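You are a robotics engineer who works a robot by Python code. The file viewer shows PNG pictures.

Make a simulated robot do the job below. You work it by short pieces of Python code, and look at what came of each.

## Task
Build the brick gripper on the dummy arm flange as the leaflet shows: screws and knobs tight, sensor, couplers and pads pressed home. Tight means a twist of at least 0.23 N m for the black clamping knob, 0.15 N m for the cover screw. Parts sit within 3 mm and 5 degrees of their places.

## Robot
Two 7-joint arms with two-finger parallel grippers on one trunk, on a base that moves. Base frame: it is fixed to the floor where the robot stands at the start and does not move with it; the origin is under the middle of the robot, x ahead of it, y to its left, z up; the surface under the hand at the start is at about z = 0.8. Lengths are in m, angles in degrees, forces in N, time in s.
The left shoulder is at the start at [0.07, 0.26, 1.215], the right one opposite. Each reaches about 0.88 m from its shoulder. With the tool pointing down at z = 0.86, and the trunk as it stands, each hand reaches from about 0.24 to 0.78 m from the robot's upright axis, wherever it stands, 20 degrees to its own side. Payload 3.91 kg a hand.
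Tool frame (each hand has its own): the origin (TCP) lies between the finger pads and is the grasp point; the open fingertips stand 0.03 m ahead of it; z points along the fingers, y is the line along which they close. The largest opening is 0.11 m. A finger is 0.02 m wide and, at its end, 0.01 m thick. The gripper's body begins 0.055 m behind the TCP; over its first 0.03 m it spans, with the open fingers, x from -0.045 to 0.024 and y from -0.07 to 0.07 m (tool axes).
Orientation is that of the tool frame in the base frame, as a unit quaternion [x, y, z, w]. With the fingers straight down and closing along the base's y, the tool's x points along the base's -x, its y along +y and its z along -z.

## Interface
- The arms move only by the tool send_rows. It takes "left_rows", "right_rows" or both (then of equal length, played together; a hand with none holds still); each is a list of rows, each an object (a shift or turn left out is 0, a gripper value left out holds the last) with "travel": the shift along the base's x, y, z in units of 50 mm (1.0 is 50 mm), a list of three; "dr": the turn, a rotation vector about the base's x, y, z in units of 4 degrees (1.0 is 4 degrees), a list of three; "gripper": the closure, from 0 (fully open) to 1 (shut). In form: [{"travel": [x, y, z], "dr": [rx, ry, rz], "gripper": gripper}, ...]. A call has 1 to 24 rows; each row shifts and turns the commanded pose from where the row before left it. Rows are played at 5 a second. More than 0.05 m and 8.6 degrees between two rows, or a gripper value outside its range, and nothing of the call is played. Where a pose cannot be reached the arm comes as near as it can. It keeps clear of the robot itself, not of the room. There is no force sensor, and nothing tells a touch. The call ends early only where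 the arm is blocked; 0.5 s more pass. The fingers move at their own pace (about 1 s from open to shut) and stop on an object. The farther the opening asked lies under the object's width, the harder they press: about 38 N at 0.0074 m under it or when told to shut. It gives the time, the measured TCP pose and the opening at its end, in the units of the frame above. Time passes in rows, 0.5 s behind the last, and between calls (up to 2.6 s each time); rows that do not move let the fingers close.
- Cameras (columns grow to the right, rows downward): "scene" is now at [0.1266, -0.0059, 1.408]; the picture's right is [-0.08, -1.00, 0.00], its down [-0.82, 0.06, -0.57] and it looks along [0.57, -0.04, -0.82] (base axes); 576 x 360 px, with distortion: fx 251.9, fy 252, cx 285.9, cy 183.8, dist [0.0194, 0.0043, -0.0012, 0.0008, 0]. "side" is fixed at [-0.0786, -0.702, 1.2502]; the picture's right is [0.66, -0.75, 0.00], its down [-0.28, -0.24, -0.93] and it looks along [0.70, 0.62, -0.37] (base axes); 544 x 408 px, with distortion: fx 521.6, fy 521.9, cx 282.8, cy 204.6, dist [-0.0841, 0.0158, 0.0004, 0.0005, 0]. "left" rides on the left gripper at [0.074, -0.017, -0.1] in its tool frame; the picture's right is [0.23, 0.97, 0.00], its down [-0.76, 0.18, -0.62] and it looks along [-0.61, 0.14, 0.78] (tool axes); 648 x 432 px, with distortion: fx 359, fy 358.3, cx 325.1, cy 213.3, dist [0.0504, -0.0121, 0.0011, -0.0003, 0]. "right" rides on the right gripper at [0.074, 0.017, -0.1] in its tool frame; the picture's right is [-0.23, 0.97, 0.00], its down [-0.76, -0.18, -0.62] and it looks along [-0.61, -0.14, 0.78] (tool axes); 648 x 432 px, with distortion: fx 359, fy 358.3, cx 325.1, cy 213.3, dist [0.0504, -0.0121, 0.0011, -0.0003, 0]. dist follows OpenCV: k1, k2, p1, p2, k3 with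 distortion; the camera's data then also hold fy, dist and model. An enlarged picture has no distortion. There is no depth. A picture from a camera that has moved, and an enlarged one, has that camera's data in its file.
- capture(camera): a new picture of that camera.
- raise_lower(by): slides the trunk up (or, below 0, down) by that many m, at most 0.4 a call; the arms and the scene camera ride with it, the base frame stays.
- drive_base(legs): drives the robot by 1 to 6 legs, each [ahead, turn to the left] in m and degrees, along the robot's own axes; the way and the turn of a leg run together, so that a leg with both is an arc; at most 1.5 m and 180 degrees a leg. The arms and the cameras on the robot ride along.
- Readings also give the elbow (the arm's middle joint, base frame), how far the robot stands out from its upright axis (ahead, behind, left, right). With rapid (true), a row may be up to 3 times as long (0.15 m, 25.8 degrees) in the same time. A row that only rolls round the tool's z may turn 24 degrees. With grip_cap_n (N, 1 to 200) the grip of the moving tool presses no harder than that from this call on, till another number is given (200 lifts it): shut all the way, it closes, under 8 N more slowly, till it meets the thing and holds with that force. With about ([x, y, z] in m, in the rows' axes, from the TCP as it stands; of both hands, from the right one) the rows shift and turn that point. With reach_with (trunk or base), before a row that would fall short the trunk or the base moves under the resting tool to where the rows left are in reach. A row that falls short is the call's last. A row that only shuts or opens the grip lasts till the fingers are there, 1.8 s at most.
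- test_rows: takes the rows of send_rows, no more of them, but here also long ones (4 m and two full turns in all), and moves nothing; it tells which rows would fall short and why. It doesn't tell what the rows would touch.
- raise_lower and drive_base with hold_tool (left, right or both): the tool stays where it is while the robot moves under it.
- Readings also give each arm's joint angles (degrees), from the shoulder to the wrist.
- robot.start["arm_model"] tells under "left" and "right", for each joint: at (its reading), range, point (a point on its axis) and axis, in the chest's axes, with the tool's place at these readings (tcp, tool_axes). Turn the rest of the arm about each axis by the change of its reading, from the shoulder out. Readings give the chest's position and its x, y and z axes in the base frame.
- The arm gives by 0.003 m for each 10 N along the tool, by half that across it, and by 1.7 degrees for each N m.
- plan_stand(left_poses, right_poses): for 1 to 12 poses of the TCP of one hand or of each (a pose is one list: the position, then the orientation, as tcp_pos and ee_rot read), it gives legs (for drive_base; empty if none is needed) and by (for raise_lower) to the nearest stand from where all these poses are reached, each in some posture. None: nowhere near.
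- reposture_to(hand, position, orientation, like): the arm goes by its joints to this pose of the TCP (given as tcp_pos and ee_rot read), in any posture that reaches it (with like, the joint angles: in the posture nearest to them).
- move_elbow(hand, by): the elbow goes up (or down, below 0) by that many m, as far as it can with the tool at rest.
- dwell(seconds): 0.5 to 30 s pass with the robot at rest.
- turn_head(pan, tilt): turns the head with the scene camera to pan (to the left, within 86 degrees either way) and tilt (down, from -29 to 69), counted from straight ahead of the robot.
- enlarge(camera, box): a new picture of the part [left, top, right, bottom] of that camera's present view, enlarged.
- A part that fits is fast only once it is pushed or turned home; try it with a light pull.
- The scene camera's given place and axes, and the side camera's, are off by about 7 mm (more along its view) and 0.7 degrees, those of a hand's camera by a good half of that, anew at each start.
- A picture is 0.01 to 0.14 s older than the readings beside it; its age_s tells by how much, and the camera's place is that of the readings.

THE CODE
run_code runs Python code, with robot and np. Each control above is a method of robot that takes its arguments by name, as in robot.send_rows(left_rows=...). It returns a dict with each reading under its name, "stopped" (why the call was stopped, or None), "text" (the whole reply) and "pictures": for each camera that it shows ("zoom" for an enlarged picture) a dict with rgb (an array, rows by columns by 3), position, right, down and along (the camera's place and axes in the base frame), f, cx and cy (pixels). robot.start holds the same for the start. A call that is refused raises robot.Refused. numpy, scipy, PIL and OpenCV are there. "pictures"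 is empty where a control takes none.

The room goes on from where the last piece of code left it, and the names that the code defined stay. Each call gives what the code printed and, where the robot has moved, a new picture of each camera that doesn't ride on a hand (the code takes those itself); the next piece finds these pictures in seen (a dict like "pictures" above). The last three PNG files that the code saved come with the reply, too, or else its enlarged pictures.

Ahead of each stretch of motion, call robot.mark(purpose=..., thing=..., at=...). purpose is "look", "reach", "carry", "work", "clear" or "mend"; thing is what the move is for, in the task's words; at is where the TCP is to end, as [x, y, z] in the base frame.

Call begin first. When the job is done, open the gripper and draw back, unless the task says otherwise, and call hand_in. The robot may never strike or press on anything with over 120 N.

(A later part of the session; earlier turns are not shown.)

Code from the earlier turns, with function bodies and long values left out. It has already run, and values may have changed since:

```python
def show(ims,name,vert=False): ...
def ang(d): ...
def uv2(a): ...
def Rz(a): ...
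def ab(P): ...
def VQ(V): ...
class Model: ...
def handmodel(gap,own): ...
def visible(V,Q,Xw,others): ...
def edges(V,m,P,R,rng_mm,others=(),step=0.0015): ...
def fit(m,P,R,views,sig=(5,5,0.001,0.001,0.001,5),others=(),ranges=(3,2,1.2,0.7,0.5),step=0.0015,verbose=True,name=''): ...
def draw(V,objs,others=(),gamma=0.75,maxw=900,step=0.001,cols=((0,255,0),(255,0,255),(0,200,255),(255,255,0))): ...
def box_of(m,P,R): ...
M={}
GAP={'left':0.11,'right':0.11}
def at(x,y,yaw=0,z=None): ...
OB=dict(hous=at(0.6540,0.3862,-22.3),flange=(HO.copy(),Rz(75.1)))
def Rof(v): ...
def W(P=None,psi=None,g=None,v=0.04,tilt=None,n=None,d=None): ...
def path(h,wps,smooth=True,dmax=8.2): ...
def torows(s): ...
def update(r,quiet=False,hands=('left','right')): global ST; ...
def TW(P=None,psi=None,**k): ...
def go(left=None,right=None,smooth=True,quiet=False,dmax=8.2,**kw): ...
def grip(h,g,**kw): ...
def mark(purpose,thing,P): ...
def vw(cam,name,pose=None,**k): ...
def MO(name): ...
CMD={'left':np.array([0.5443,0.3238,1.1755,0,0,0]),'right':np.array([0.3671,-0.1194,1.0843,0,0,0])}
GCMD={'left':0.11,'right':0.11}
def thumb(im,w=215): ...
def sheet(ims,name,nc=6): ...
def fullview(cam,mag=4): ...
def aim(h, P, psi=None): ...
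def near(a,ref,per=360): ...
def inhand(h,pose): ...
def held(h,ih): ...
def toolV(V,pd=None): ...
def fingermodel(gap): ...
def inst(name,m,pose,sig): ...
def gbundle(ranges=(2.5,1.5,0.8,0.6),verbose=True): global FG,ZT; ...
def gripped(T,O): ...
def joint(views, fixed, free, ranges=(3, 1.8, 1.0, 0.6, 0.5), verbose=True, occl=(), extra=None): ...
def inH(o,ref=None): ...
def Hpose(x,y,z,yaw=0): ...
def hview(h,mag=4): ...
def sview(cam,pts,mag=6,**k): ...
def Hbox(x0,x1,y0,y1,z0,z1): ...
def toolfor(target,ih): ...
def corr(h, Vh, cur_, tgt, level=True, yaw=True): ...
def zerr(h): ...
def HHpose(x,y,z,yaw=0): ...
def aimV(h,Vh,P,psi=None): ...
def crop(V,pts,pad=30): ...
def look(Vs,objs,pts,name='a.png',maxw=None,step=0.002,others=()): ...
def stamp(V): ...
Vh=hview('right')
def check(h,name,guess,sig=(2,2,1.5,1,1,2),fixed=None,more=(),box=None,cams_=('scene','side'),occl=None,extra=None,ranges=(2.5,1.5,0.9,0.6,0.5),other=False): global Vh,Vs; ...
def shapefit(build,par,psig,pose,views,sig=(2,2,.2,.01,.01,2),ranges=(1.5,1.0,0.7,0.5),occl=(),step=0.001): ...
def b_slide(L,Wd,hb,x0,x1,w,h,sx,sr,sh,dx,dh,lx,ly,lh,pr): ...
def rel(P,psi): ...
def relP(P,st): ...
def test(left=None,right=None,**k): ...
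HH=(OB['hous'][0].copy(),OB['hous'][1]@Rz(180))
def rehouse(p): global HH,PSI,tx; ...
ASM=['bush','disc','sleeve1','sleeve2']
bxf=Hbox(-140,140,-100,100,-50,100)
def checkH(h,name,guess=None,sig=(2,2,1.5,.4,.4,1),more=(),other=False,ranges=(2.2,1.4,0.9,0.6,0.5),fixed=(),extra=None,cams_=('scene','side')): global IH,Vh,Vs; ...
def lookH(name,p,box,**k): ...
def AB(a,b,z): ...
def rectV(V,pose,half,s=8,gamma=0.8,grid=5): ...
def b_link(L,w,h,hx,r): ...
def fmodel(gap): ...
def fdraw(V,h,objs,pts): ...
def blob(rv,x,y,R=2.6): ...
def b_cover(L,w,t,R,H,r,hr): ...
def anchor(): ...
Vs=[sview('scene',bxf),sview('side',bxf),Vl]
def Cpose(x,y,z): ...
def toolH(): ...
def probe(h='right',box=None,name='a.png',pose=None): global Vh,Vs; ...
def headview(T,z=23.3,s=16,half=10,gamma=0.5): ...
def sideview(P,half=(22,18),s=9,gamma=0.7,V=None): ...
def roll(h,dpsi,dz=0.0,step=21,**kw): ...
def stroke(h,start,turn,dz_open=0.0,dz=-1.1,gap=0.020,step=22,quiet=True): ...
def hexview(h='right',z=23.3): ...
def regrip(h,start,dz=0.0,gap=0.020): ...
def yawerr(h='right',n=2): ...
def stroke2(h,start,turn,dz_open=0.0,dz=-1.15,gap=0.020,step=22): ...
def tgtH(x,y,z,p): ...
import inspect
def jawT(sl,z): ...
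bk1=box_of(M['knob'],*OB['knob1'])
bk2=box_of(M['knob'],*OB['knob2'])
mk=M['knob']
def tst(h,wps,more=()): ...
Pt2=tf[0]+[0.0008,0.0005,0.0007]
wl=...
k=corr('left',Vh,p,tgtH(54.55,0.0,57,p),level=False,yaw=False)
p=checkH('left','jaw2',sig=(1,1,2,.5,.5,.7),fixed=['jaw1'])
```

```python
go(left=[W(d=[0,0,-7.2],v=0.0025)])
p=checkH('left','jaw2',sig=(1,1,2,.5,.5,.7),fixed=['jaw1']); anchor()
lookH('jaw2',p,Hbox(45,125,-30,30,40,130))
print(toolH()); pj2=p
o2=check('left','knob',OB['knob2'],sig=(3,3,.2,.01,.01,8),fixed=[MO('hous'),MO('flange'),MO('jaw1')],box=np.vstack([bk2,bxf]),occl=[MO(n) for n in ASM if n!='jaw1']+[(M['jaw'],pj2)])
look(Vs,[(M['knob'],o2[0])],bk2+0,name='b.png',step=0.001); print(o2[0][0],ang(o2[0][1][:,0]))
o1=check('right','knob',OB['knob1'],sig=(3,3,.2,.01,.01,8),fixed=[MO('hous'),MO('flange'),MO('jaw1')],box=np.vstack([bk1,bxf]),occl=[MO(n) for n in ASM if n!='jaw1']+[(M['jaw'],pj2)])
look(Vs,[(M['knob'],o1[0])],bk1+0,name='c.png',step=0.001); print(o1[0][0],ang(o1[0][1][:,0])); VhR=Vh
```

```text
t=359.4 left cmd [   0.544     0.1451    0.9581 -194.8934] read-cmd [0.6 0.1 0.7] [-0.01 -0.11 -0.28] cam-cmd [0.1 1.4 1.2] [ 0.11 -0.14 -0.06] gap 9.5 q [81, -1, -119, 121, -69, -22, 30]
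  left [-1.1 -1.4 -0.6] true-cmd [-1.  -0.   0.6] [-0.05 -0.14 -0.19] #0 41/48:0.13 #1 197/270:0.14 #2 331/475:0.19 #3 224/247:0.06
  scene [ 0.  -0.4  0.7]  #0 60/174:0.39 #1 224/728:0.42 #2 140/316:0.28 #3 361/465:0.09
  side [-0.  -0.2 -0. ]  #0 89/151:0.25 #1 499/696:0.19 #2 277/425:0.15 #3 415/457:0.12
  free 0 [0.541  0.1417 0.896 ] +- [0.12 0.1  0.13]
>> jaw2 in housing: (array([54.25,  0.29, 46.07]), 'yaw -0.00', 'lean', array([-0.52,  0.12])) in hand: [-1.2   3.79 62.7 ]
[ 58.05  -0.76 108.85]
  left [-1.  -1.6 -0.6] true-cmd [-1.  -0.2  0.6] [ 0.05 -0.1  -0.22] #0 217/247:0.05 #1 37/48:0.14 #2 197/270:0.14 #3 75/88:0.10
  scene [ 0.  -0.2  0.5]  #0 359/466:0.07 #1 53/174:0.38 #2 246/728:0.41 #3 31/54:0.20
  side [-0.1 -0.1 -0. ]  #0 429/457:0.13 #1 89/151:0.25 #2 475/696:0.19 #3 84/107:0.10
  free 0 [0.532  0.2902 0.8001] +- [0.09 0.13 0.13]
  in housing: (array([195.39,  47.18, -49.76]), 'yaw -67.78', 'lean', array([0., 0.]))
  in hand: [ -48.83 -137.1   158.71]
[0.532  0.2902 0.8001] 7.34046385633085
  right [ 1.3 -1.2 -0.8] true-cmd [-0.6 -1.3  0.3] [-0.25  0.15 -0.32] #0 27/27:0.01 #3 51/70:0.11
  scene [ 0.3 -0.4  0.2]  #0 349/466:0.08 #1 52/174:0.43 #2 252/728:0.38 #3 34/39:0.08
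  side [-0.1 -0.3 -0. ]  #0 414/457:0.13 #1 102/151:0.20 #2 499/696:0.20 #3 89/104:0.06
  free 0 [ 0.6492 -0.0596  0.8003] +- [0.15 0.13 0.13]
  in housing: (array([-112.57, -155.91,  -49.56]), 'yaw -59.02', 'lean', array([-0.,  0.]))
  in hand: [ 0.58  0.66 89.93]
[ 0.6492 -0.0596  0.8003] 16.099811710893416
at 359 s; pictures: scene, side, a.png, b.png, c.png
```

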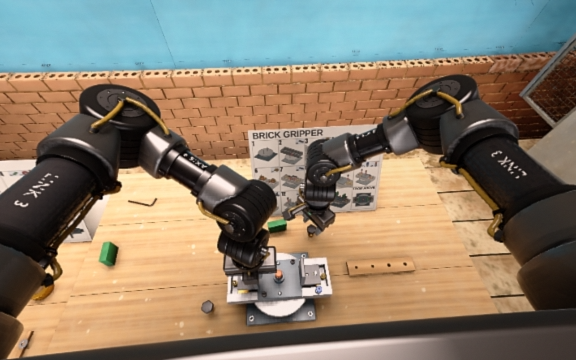

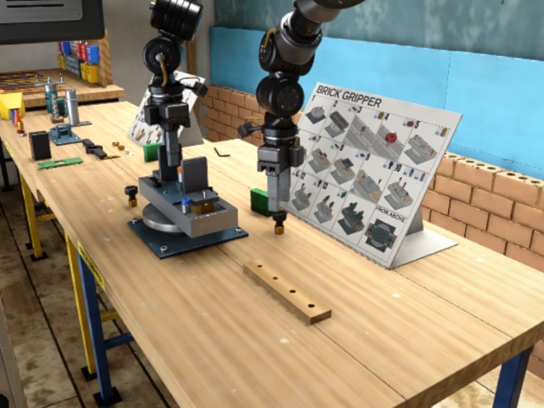

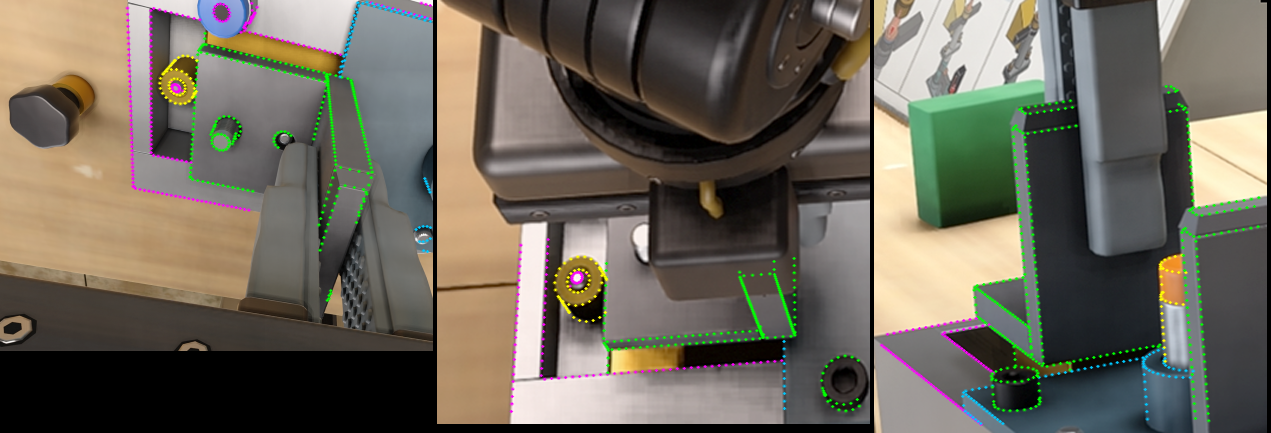

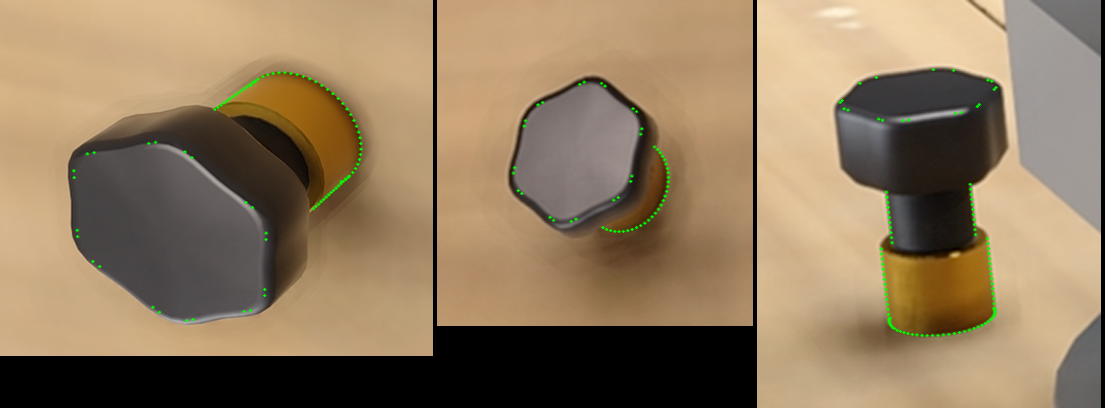

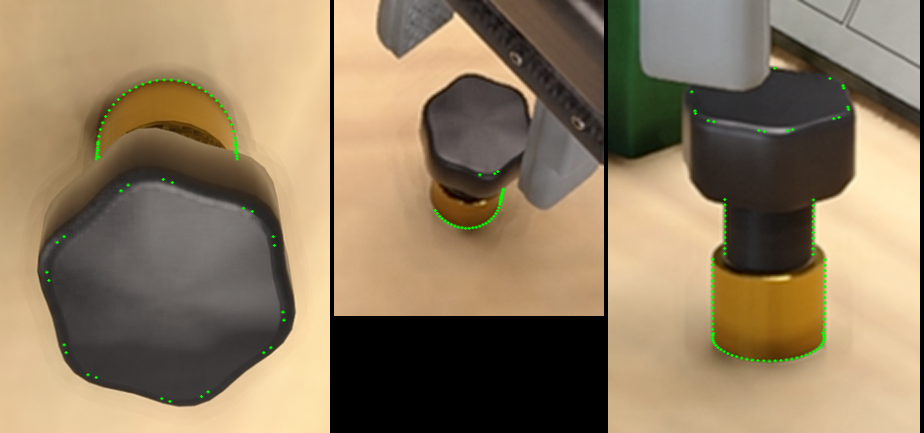

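```python
OB['jaw2']=pj2; ASM.append('jaw2'); OB['knob1']=o1[0]; OB['knob2']=o2[0]
Vr=sview('right',bk1); Vl=sview('left',bk2)
r1=rectV(VhR,(OB['knob1'][0]+[0,0,0.0445],np.eye(3)),(22,22),s=12,gamma=0.7)
V2=hview('left'); joint([V2],[MO('hous'),MO('flange'),MO('jaw1'),MO('jaw2'),MO('knob2')],[],verbose=False,occl=[MO(n) for n in ASM if n[:3]!='jaw'])
r2=rectV(V2,(OB['knob2'][0]+[0,0,0.0445],np.eye(3)),(22,22),s=12,gamma=0.7)
show([r1,r2],'a.png')
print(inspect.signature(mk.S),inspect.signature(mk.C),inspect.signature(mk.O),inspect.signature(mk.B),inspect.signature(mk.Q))
```

```text
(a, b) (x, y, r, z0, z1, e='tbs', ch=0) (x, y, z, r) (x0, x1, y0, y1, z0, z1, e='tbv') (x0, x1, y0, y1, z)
at 359 s; pictures: a.png
```

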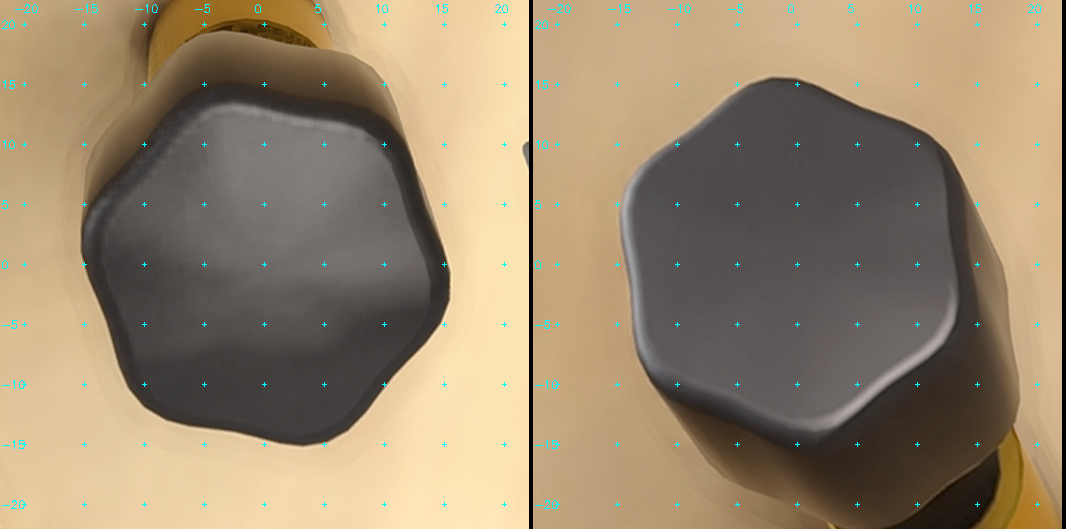

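```python
def knob_model():
    m=Model()
    m.C(0,0,9.8,0,15.5,e='bs'); m.C(0,0,7.75,15.5,31,e='s'); m.C(0,0,13.3,31,44.2,e='')
    th=np.radians(np.arange(0,361,10)); r=14.45+0.8*np.cos(6*(th-np.pi/6))
    P=np.c_[r*np.cos(th),r*np.sin(th),0*th+44.5]
    for a_,b_ in zip(P[:-1],P[1:]): m.S(a_,b_)
    return m
km=knob_model(); print(km.cyl,km.circ,km.sil,km.seg[0])
K2=OB['knob2'][0]
wl=[dict(d=[0,0,54],v=0.025),dict(P=HHpose(125,22,160)[0],psi=-175,g=0.045),dict(P=HHpose(185,44,95)[0],psi=-150),dict(P=[K2[0],K2[1],0.89],psi=-142.7,v=0.02)]
tst('left',wl,[dict(d=[0,0,-30])])
Pc,ps_=aimV('right',VhR,OB['knob1'][0]+[0,0,0.0615],psi=16.3-90); print(Pc,ps_)
look([VhR],[(km,OB['knob1'])],bk1+0,name='a.png',step=0.001)
```

```text
[array([0.    , 0.    , 0.0098, 0.    , 0.0155]), array([0.    , 0.    , 0.0077, 0.0155, 0.031 ]), array([0.    , 0.    , 0.0133, 0.031 , 0.0442])] [array([0.    , 0.    , 0.    , 0.0098])] [array([0.    , 0.    , 0.0098, 0.    , 0.0155]), array([0.    , 0.    , 0.0077, 0.0155, 0.031 ])] (array([0.0136, 0.    , 0.0445]), array([0.0138, 0.0024, 0.0445]))
every row is in reach
[ 0.6497 -0.0584  0.8616] -73.38021624155068
at 359 s; pictures: scene, side, a.png
```

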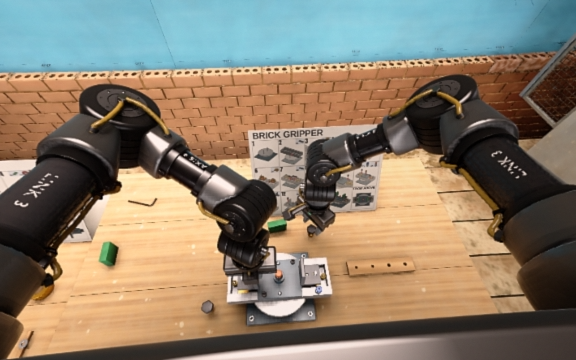

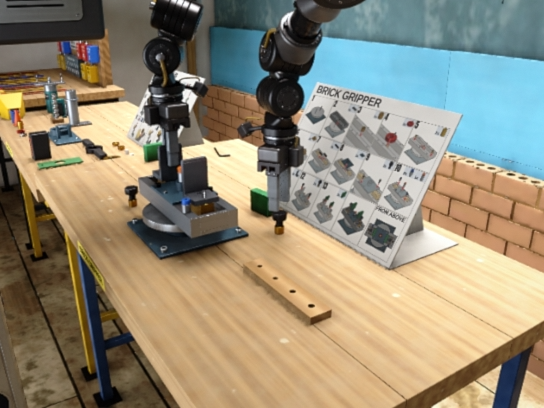

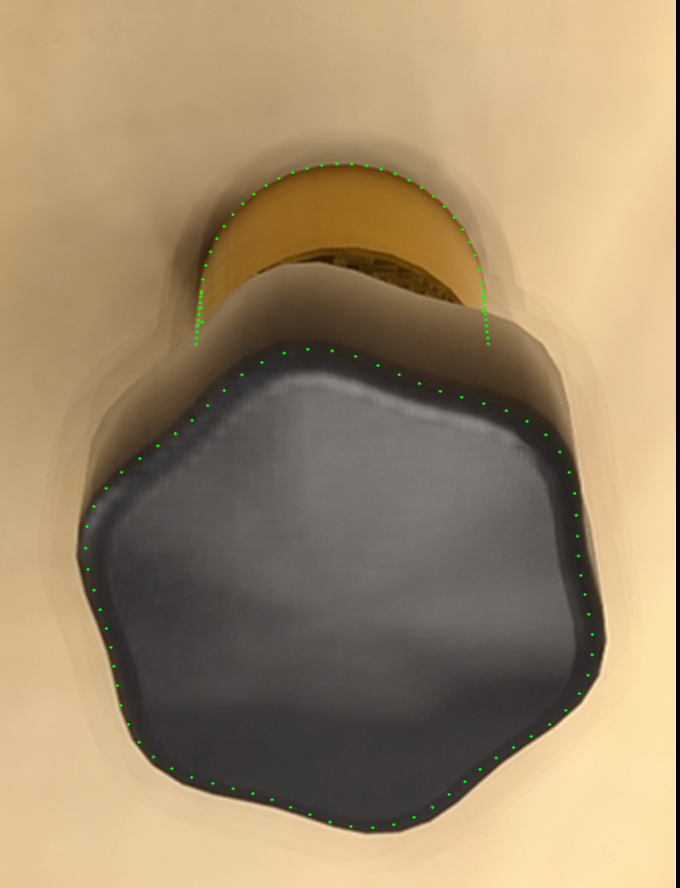

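```python
def knob_model(r0=14.7,e=0.85,zt=44.5):
    m=Model()
    m.C(0,0,9.8,0,15.5,e='bs'); m.C(0,0,7.75,15.5,31,e='s'); m.C(0,0,13.4,31,44.2,e='')
    th=np.radians(np.arange(0,361,10)); r=r0+e*np.cos(6*(th-np.pi/6))
    P=np.c_[r*np.cos(th),r*np.sin(th),0*th+zt]
    for a_,b_ in zip(P[:-1],P[1:]): m.S(a_,b_)
    return m
M['knob']=knob_model()
mark('clear','jaw',CMD['left'][:3]+[0,0,0.055])
go(left=[W(d=[0,0,1.0],n=1),W(g=0.024,n=1)],smooth=False,quiet=True)
mark('reach','black clamping knob',[K2[0],K2[1],0.89])
go(left=[W(**w) for w in wl])
mark('reach','black clamping knob',Pc)
go(right=[W(P=Pc,psi=ps_,v=0.012,g=0.040)])
grip('right',0.0)
o=check('right','knob',OB['knob1'],sig=(2,2,.3,.7,.7,4),fixed=[MO('hous'),MO('flange'),MO('jaw1'),MO('jaw2')],box=np.vstack([bk1,bxf]),occl=[MO(n) for n in ASM if n[:3]!='jaw'])
look(Vs,[(M['knob'],o[0])],bk1+0,step=0.001)
T=toolV(Vh); IH=(T[1].T@(o[0][0]-T[0]),T[1].T@o[0][1]); print(IH)
```

```text
t=363.5 left cmd [   0.532     0.2902    0.89   -142.7   ] read-cmd [1.8 0.7 0.1] [ 0.36  0.   -0.1 ] cam-cmd [1.  1.2 1.4] [ 0.26 -0.01  0.03] gap 44.6 q [67, 22, -125, 127, -67, -42, 65]
t=364.9 right cmd [  0.6497  -0.0584   0.8616 -73.3802] read-cmd [ 2.4 -0.4 -0.8] [ 0.05  0.25 -0.36] cam-cmd [-2.  -0.7  0.4] [ 0.06  0.3  -0.38] gap 39.8 q [77, 9, -126, 86, -51, -10, -133]
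t=365.6 right cmd [  0.6497  -0.0584   0.8616 -73.3802] read-cmd [ 2.5 -0.4 -1. ] [ 0.05  0.25 -0.36] cam-cmd [-1.9 -0.6  0.1] [ 0.04  0.31 -0.38] gap 28.2 q [77, 9, -126, 86, -51, -10, -133]
  right [ 1.6 -0.5 -0.5] true-cmd [-0.3 -1.1 -0.3] [ 0.01  0.31 -0.33] #0 10/10:0.01 #4 90/118:0.09
  scene [-0.3 -0.5  0.5]  #0 397/517:0.10 #1 61/239:0.45 #2 245/728:0.42 #3 270/727:0.39 #4 10/10:0.06
  side [-0.1 -0.3 -0. ]  #0 443/457:0.18 #1 88/151:0.25 #2 483/696:0.18 #3 268/507:0.26 #4 82/104:0.07
  free 0 [ 0.6494 -0.0593  0.8002] +- [0.16 0.17 0.14]
  in housing: (array([-112.19, -156.03,  -49.7 ]), 'yaw -57.44', 'lean', array([-1.46,  0.33]))
  in hand: [ 0.12  0.29 61.03]
(array([0.0001, 0.0003, 0.061 ]), array([[ 0.0244,  0.9996, -0.0171],
       [ 0.9994, -0.0248, -0.0232],
       [-0.0236, -0.0165, -0.9996]]))
at 366 s; pictures: scene, side, a.png
```

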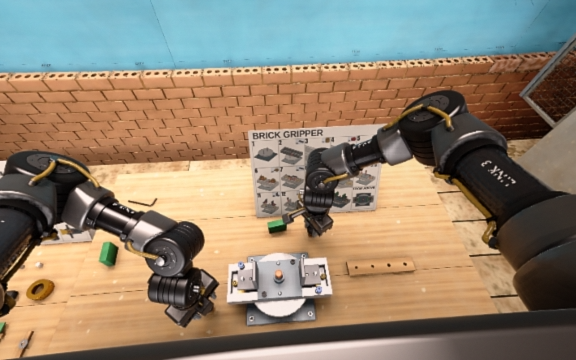

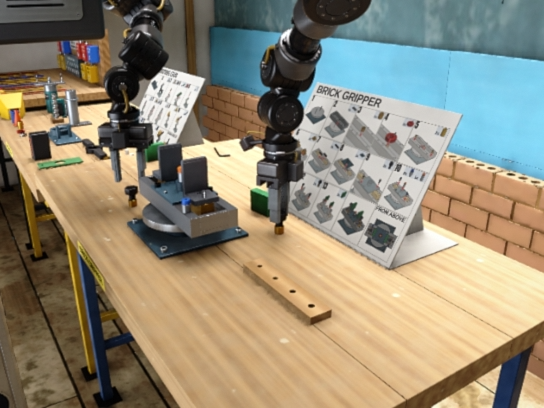

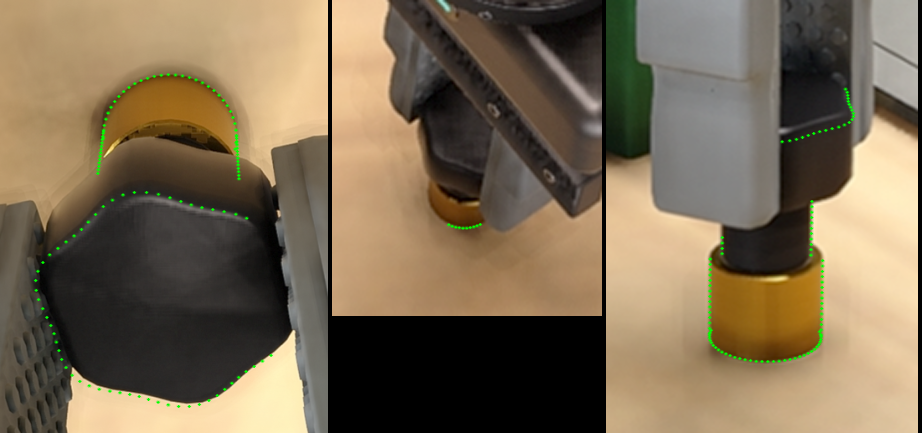

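```python
IH=(IH[0],T[1].T@Rz(16.3))
S1=HHpose(-95.85,0.15,68)[0]
Pt=S1+[0.0009,0.0,0.0068+0.061]
wr=[dict(d=[0,0,50],v=0.03),dict(P=HHpose(-108,-110,115)[0],psi=-55),dict(P=HHpose(-100,-40,143)[0],psi=-28),dict(P=Pt+[0,0,0.003],psi=-15,v=0.025),dict(P=Pt,v=0.01)]
tst('right',wr,[dict(d=[0,0,-8]),dict(psi=-100),dict(psi=-200),dict(psi=-300),dict(psi=-335)])
tst('right',wr,[dict(d=[0,0,-8]),dict(psi=-100),dict(psi=-200),dict(psi=-300),dict(psi=-342)])
```

```text
every row is in reach
right hand would fall short: row 10 (row 10: joint 5, 7 at its end (1 is at the shoulder); short by 0.001 m and 5.0 degrees; the last pose is in reach with the trunk moved by -0.1 m; with reach_with the robot looks for a place from which the rows are in reach)
at 366 s; pictures: scene, side
```

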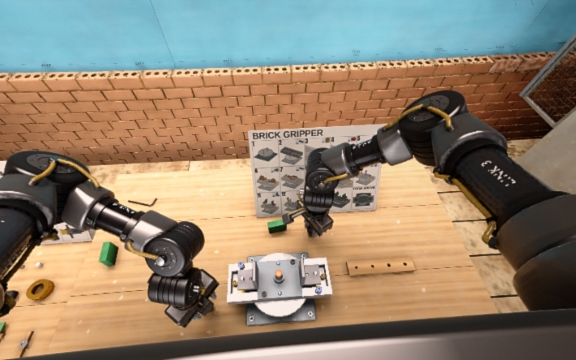

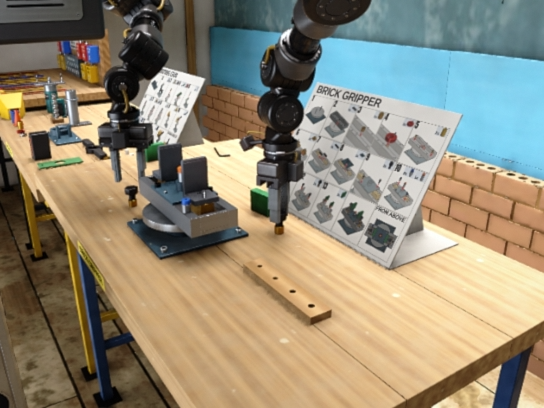

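```python
wr[2]['psi']=-31; wr[3]['psi']=-20
mark('carry','black clamping knob',Pt)
go(right=[W(**w) for w in wr])
p=checkH('right','knob1',sig=(2,2,1.5,.3,.3,2),more=['slide2','jaw1'],fixed=['jaw2']); anchor()
lookH('knob1',p,Hbox(-125,-60,-30,30,45,130))
print(toolH())
```

```text
t=368.4 right cmd [  0.5035  -0.0034   0.9857 -20.    ] read-cmd [ 0.9 -0.7 -1. ] [-0.07  0.25 -0.51] cam-cmd [-0.5 -1.4 -1.1] [-0.12  0.23 -0.51] gap 28.2 q [90, 2, -125, 130, -62, -22, -142]
  right [0.4 1.3 0.4] true-cmd [-0.1 -0.1 -0.7] [-0.07  0.24 -0.35] #0 48/53:0.06 #1 32/33:0.03 #2 90/115:0.10 #3 101/127:0.11 #4 12/16:0.08 #5 503/627:0.09
  scene [-0.4 -0.3  1.9]  #0 80/206:0.38 #1 246/727:0.39 #3 184/273:0.07 #5 132/197:0.24
  side [-0.1  0.1  0. ]  #0 106/151:0.19 #1 244/507:0.29 #2 70/104:0.21 #3 415/456:0.09 #4 84/133:0.21 #5 364/552:0.23
  free 0 [ 0.5033 -0.0033  0.9239] +- [0.12 0.11 0.14]
   slide2 (array([-76.57,   0.58,   8.46]), 'yaw -1.48', 'lean', array([0.01, 0.  ]))
   jaw1 (array([-55.17,   0.38,  46.41]), 'yaw 179.60', 'lean', array([0.28, 0.12]))
>> knob1 in housing: (array([-96.47,  -0.21,  74.16]), 'yaw -4.36', 'lean', array([-0.22, -0.12])) in hand: [ 0.03  0.28 61.07]
[-96.62  -0.44 135.1 ]
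at 368 s; pictures: scene, side, a.png
```

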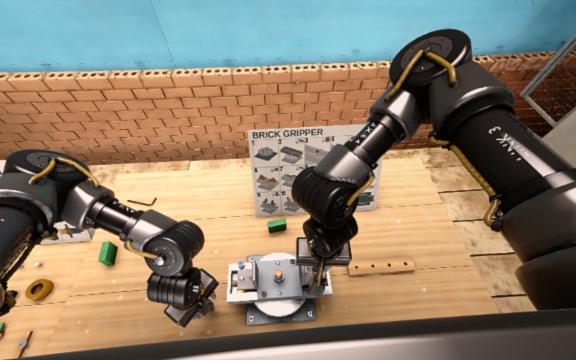

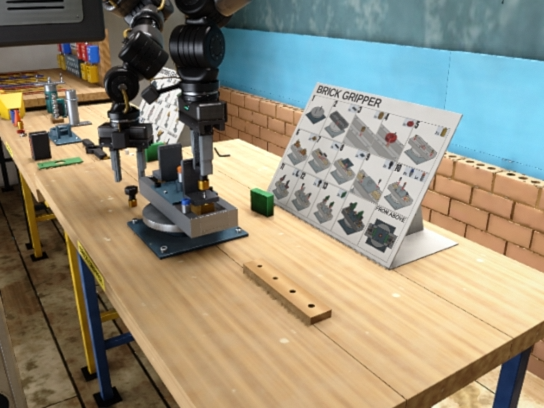

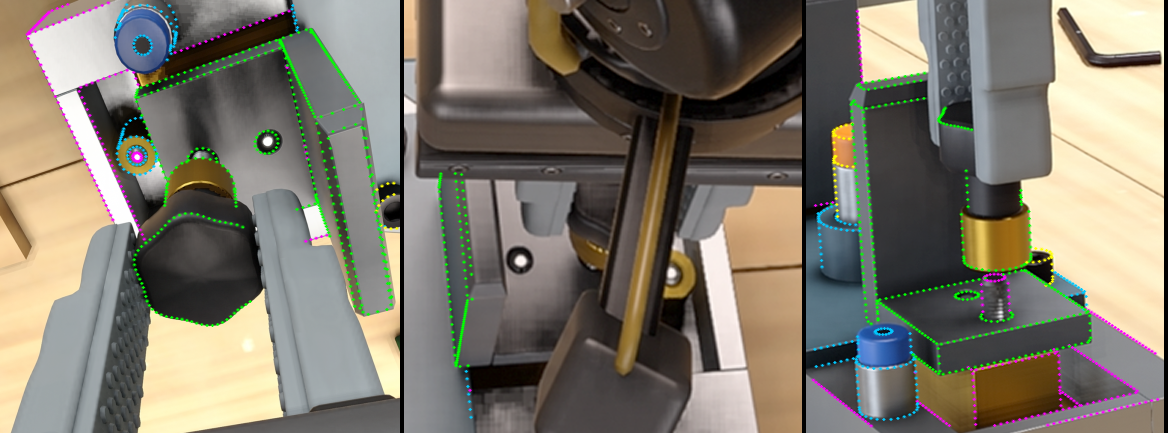

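```python
OB['slide2']=(HHpose(-76.05,0.3,8.2)[0],HH[1]@Rz(-0.3))
k=corr('right',Vh,p,tgtH(-96.05,0.4,69.5,p),level=False,yaw=False)
mark('carry','black clamping knob',k['P']+[0,0,-0.005])
go(right=[W(**k,v=0.003),W(d=[0,0,-5],v=0.002)])
p=checkH('right','knob1',sig=(1,1,2,.3,.3,2),fixed=['jaw2','jaw1']); anchor()
lookH('knob1',p,Hbox(-125,-60,-30,30,45,130))
print(toolH())
```

```text
t=369.9 right cmd [  0.5031  -0.0028   0.9762 -20.    ] read-cmd [ 0.5 -1.5  0.7] [-0.07  0.25 -0.51] cam-cmd [-1.4 -2.4 -0. ] [-0.11  0.22 -0.48] gap 28.2 q [89, 2, -126, 129, -62, -22, -143]
  right [ 1.4  1.9 -0.5] true-cmd [ 0.1 -0.5 -0.5] [-0.01  0.22 -0.55] #0 42/50:0.08 #2 468/651:0.19 #3 97/113:0.05 #4 99/125:0.08
  scene [-0.5 -0.1  2.6]  #0 110/207:0.26 #1 316/727:0.38 #2 84/178:0.41 #4 207/306:0.17
  side [-0.1  0.   0.1]  #0 101/151:0.18 #1 251/507:0.29 #2 324/515:0.25 #3 83/102:0.13 #4 417/458:0.09
  free 0 [ 0.5027 -0.0028  0.9154] +- [0.09 0.08 0.12]
>> knob1 in housing: (array([-96.35,   0.55,  65.61]), 'yaw -3.56', 'lean', array([-0.14, -0.07])) in hand: [ 0.4   0.38 60.25]
[-96.71  -0.03 125.77]
at 370 s; pictures: scene, side, a.png
```

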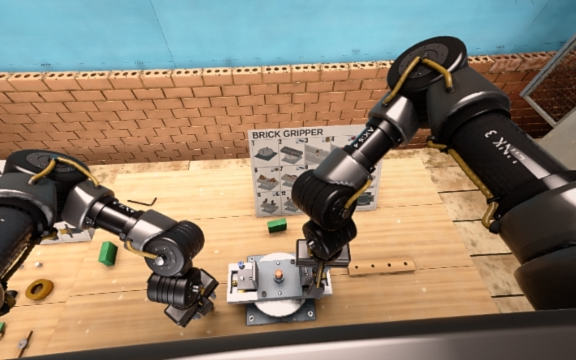

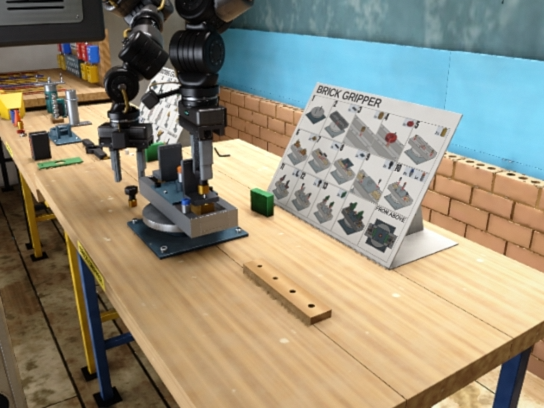

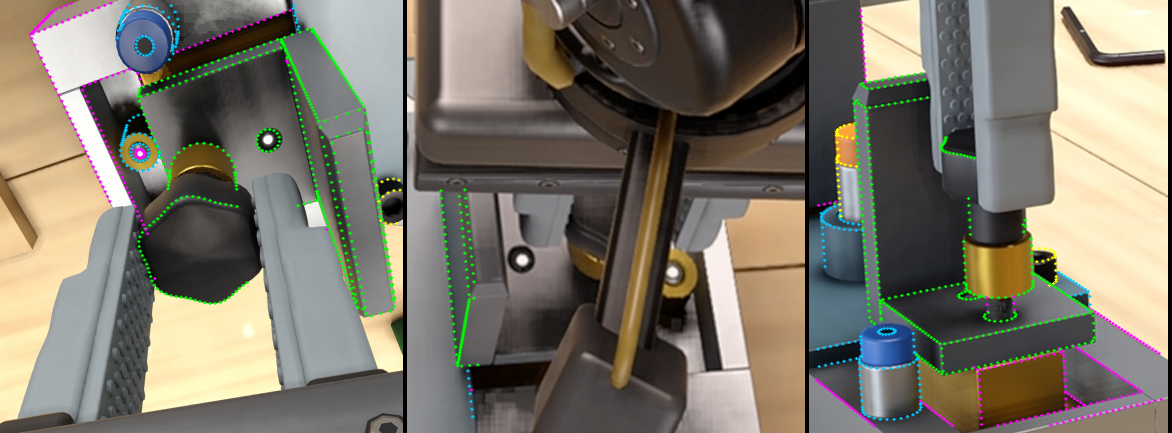

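```python
go(right=[W(d=[0,0,-4],v=0.002)])
p=checkH('right','knob1',sig=(1,1,2,.3,.3,2),fixed=['jaw2','jaw1']); anchor()
lookH('knob1',p,Hbox(-125,-60,-30,30,45,130))
print(toolH())
```

```text
t=370.8 right cmd [  0.5031  -0.0028   0.9722 -20.    ] read-cmd [-0.9  0.6  0.1] [-0.19  0.27 -0.51] cam-cmd [-0.8  1.   0.4] [-0.17  0.28 -0.56] gap 28.2 q [88, 2, -126, 128, -62, -23, -143]
  right [ 1.  -0.8 -0.8] true-cmd [ 0.2  0.3 -0.4] [-0.13  0.27 -0.63] #0 39/50:0.06 #2 410/544:0.17 #3 89/107:0.04 #4 98/119:0.08
  scene [-0.4 -0.1  3.1]  #0 106/202:0.25 #1 307/727:0.40 #2 49/76:0.06 #4 168/302:0.21
  side [-0.1  0.1  0.1]  #0 99/151:0.17 #1 244/507:0.30 #2 229/502:0.31 #3 88/106:0.14 #4 413/458:0.08
  free 0 [ 0.5028 -0.0022  0.9115] +- [0.09 0.08 0.13]
>> knob1 in housing: (array([-95.99,   0.72,  61.75]), 'yaw -3.04', 'lean', array([ 0.03, -0.15])) in hand: [ 0.4   0.37 60.32]
[-96.2    0.11 121.91]
at 371 s; pictures: scene, side, a.png
```

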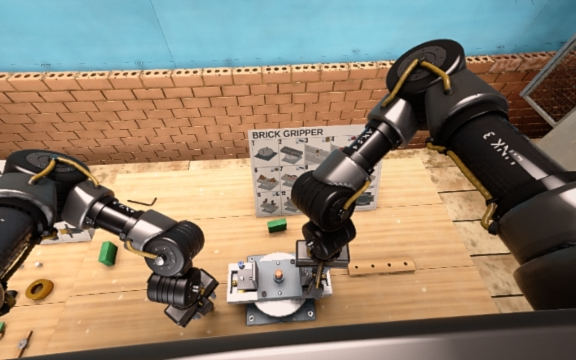

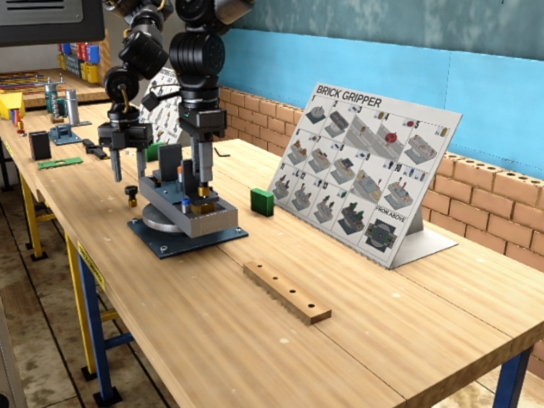

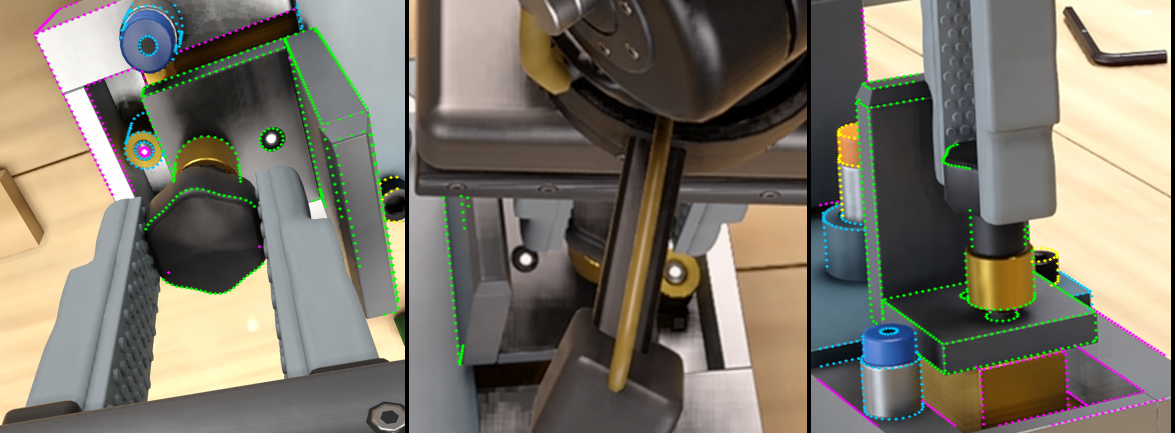

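```python
print(CMD,GCMD,GAP)
p=checkH('right','knob1',sig=(1,1,2,.3,.3,2),fixed=['jaw2','jaw1']); anchor()
print(toolH())
T=toolV(Vh)
ims=[]
for z in (2.0,):
    ims.append(rectV(Vh,(T[0]+T[1]@[0,0,z/1e3],HH[1]),(42,30),s=9,gamma=0.7))
show(ims,'a.png')
Vz=sview('side',Hbox(-135,-50,-30,30,50,160))
show([sideview(HHpose(-96,0,105)[0],half=(45,55),s=7,V=Vz)],'b.png')
print([np.round(np.array(s)*1e3,1).tolist() for s in M['jaw'].seg if np.array(s)[:,2].max()>0.072])
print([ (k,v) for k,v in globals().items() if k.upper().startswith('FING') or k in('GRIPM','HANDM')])
```

```text
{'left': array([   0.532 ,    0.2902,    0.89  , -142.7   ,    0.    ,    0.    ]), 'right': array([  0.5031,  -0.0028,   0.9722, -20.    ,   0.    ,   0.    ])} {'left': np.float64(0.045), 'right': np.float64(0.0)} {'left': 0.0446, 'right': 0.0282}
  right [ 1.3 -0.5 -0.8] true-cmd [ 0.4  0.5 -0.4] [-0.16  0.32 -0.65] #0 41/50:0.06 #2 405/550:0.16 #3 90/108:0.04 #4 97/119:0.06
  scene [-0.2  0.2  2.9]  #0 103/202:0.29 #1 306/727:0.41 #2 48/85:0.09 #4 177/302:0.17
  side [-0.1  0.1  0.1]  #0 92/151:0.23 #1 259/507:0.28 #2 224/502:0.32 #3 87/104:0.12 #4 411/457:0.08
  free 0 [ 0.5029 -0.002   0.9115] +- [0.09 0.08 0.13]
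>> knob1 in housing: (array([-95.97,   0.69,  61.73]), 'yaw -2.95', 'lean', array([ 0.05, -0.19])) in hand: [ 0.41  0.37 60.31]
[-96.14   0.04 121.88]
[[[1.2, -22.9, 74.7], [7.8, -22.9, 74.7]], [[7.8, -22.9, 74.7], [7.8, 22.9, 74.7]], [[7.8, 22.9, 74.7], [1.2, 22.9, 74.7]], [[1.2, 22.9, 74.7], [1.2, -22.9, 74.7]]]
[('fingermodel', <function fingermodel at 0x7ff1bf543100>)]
at 371 s; pictures: a.png, b.png
```

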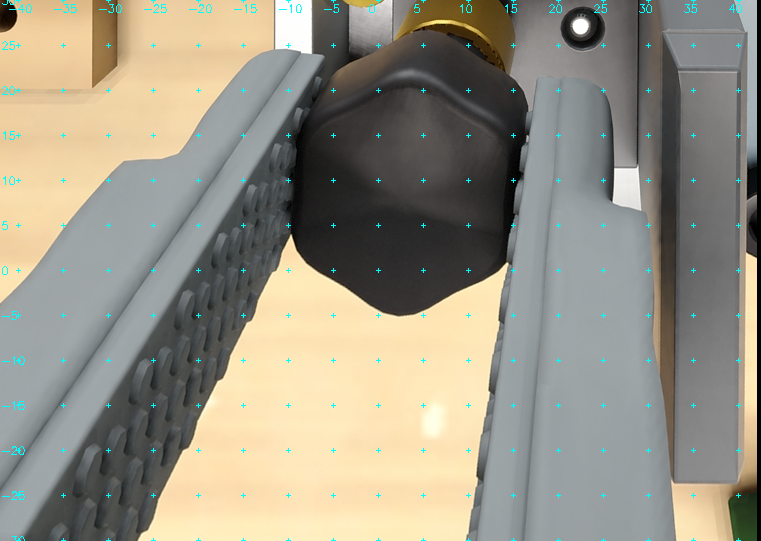

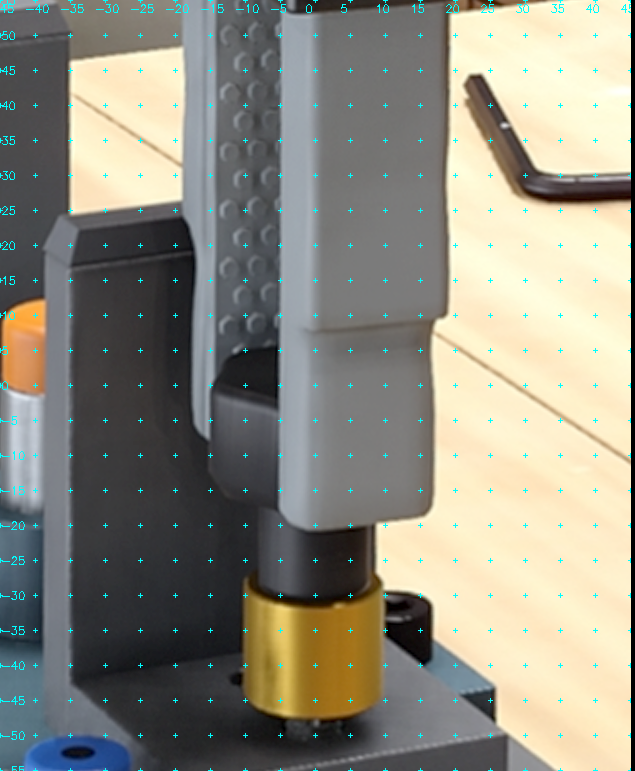

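```python
go(right=[W(d=[0,0,-3],v=0.0015)])
p=checkH('right','knob1',sig=(1,1,2,.3,.3,2),fixed=['jaw2','jaw1']); anchor()
lookH('knob1',p,Hbox(-125,-60,-30,30,45,130))
print(toolH())
```

```text
t=371.7 right cmd [  0.5031  -0.0028   0.9692 -20.    ] read-cmd [-1.1  0.5  3. ] [-0.21  0.15 -0.51] cam-cmd [-1.   1.   3.4] [-0.12  0.2  -0.55] gap 28.2 q [88, 2, -126, 128, -62, -23, -143]
  right [ 1.4 -0.3 -1. ] true-cmd [0.4 0.7 2.4] [-0.19  0.21 -0.62] #0 42/50:0.05 #2 367/557:0.17 #3 96/112:0.05 #4 96/119:0.06
  scene [-0.1  0.4  2.5]  #0 96/202:0.31 #1 303/727:0.40 #2 47/103:0.35 #4 186/303:0.16
  side [-0.1  0.   0.2]  #0 78/151:0.28 #1 254/507:0.27 #2 265/502:0.27 #3 87/104:0.13 #4 400/457:0.07
  free 0 [ 0.503  -0.0018  0.9113] +- [0.09 0.08 0.13]
>> knob1 in housing: (array([-96.  ,   0.78,  61.62]), 'yaw -3.01', 'lean', array([ 0.02, -0.03])) in hand: [ 0.44  0.38 60.23]
[-96.18   0.21 121.68]
at 372 s; pictures: scene, side, a.png
```

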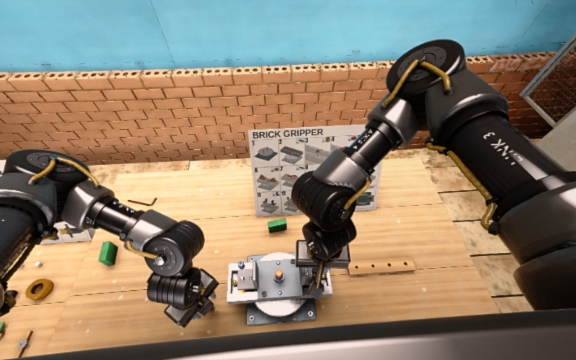

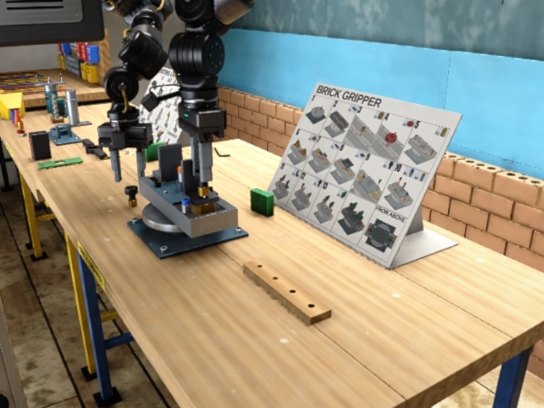

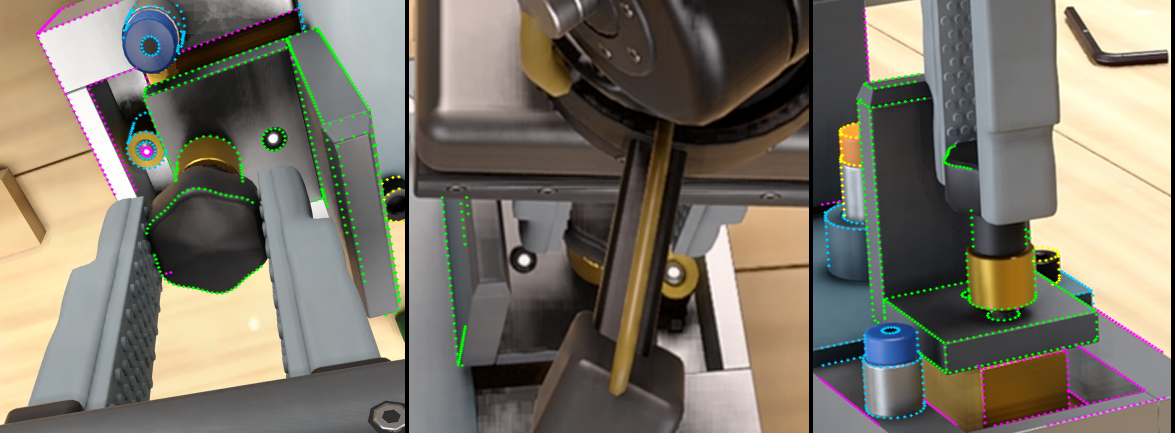

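```python
mark('work','black clamping knob',CMD['right'][:3])
roll('right',-300,0.3,step=20,grip_cap_n=27)
p=checkH('right','knob1',sig=(1,1,2,.3,.3,2),fixed=['jaw2','jaw1']); anchor()
lookH('knob1',p,Hbox(-125,-60,-30,30,45,130))
print(toolH())
```

```text
t=375.3 right cmd [   0.5031   -0.0028    0.9695 -320.    ] read-cmd [-0.2 -0.7  1.5] [-0.32 -0.12 -0.48] cam-cmd [ 0.3 -0.4  1.2] [-0.25 -0.04 -0.48] gap 28.5 q [83, 5, -120, 128, -70, -24, 156]
  right [-0.1  1.4  0.5] true-cmd [0.2 1.  1.8] [-0.3   0.01 -0.33] #0 75/125:0.19 #2 303/450:0.20 #3 97/114:0.06 #4 274/305:0.08
  scene [0.2 0.5 1.2]  #0 92/219:0.41 #1 321/727:0.35 #2 98/215:0.31 #4 317/427:0.08
  side [-0.1 -0.1  0.2]  #0 70/151:0.31 #1 256/507:0.28 #2 281/559:0.29 #3 84/134:0.13 #4 404/458:0.08
  free 0 [ 0.5028 -0.002   0.9109] +- [0.11 0.1  0.15]
>> knob1 in housing: (array([-95.98,   0.79,  61.04]), 'yaw 57.18', 'lean', array([-0.01,  0.03])) in hand: [ 0.36  0.38 60.32]
[-95.61   0.34 121.35]
at 375 s; pictures: scene, side, a.png
```

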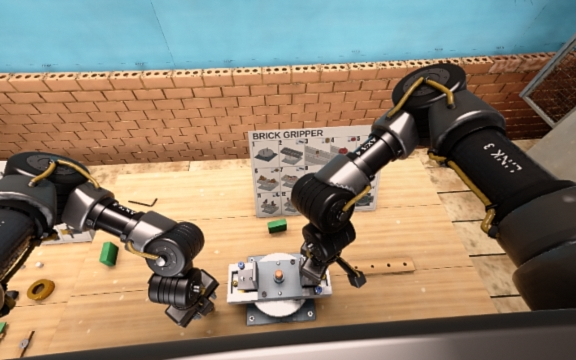

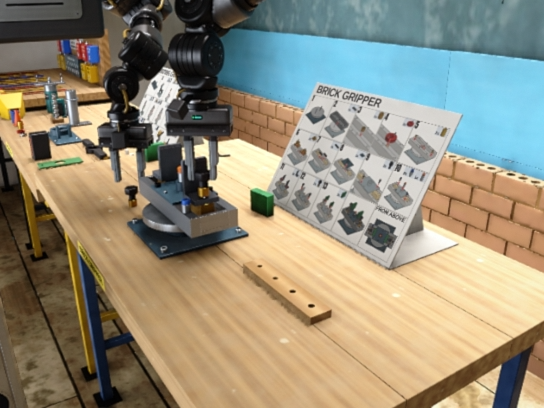

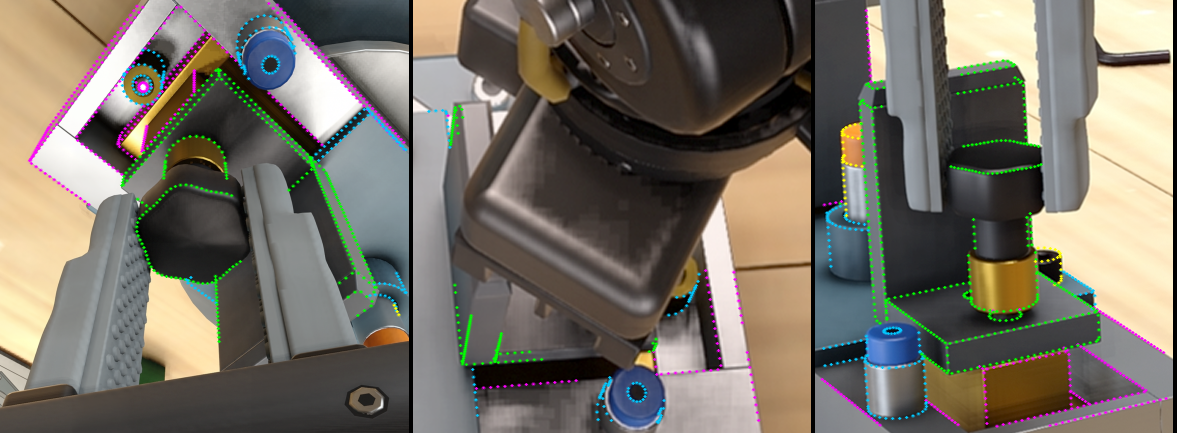

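```python
def kback(h,start,Pup,gap=0.035):
    go(**{h:[W(g=gap,n=1)]},smooth=False,quiet=True)
    d=(np.array(Pup)-CMD[h][:3])*1e3
    if np.abs(d).max()>1.6:
        go(**{h:[W(P=Pup,psi=CMD[h][3]+8,n=1)]},smooth=False,quiet=True); d[2]=0
    roll(h,start-CMD[h][3],d[2],step=23.6,quiet=True)
Pup=np.array([0.5029,-0.0021,0.9749])
kback('right',-20,Pup)
pk=(p[0],p[1])
p=checkH('right','knob1',guess=pk,sig=(.5,.5,1,.1,.1,5),fixed=['jaw2','jaw1']); anchor()
lookH('knob1',p,Hbox(-125,-60,-30,30,45,130))
print(toolH())
```

```text
right [ 1.4  1.1 -1.2] true-cmd [ 0.5  0.2 -2.1] [-0.21  0.14 -0.29] #0 42/50:0.05 #2 354/529:0.17 #3 111/131:0.06 #4 96/129:0.06
  scene [0.1 0.4 1.7]  #0 90/203:0.36 #1 320/727:0.37 #2 75/150:0.27 #4 204/304:0.12
  side [-0.1  0.   0.2]  #0 78/151:0.27 #1 252/507:0.28 #2 273/502:0.26 #3 76/113:0.12 #4 404/457:0.08
  free 0 [ 0.5029 -0.0019  0.9105] +- [0.09 0.08 0.13]
>> knob1 in housing: (array([-95.94,   0.83,  60.76]), 'yaw 56.92', 'lean', array([0.04, 0.03])) in hand: [ 0.44  0.09 62.32]
[-95.82   0.32 122.94]
at 380 s; pictures: scene, side, a.png
```

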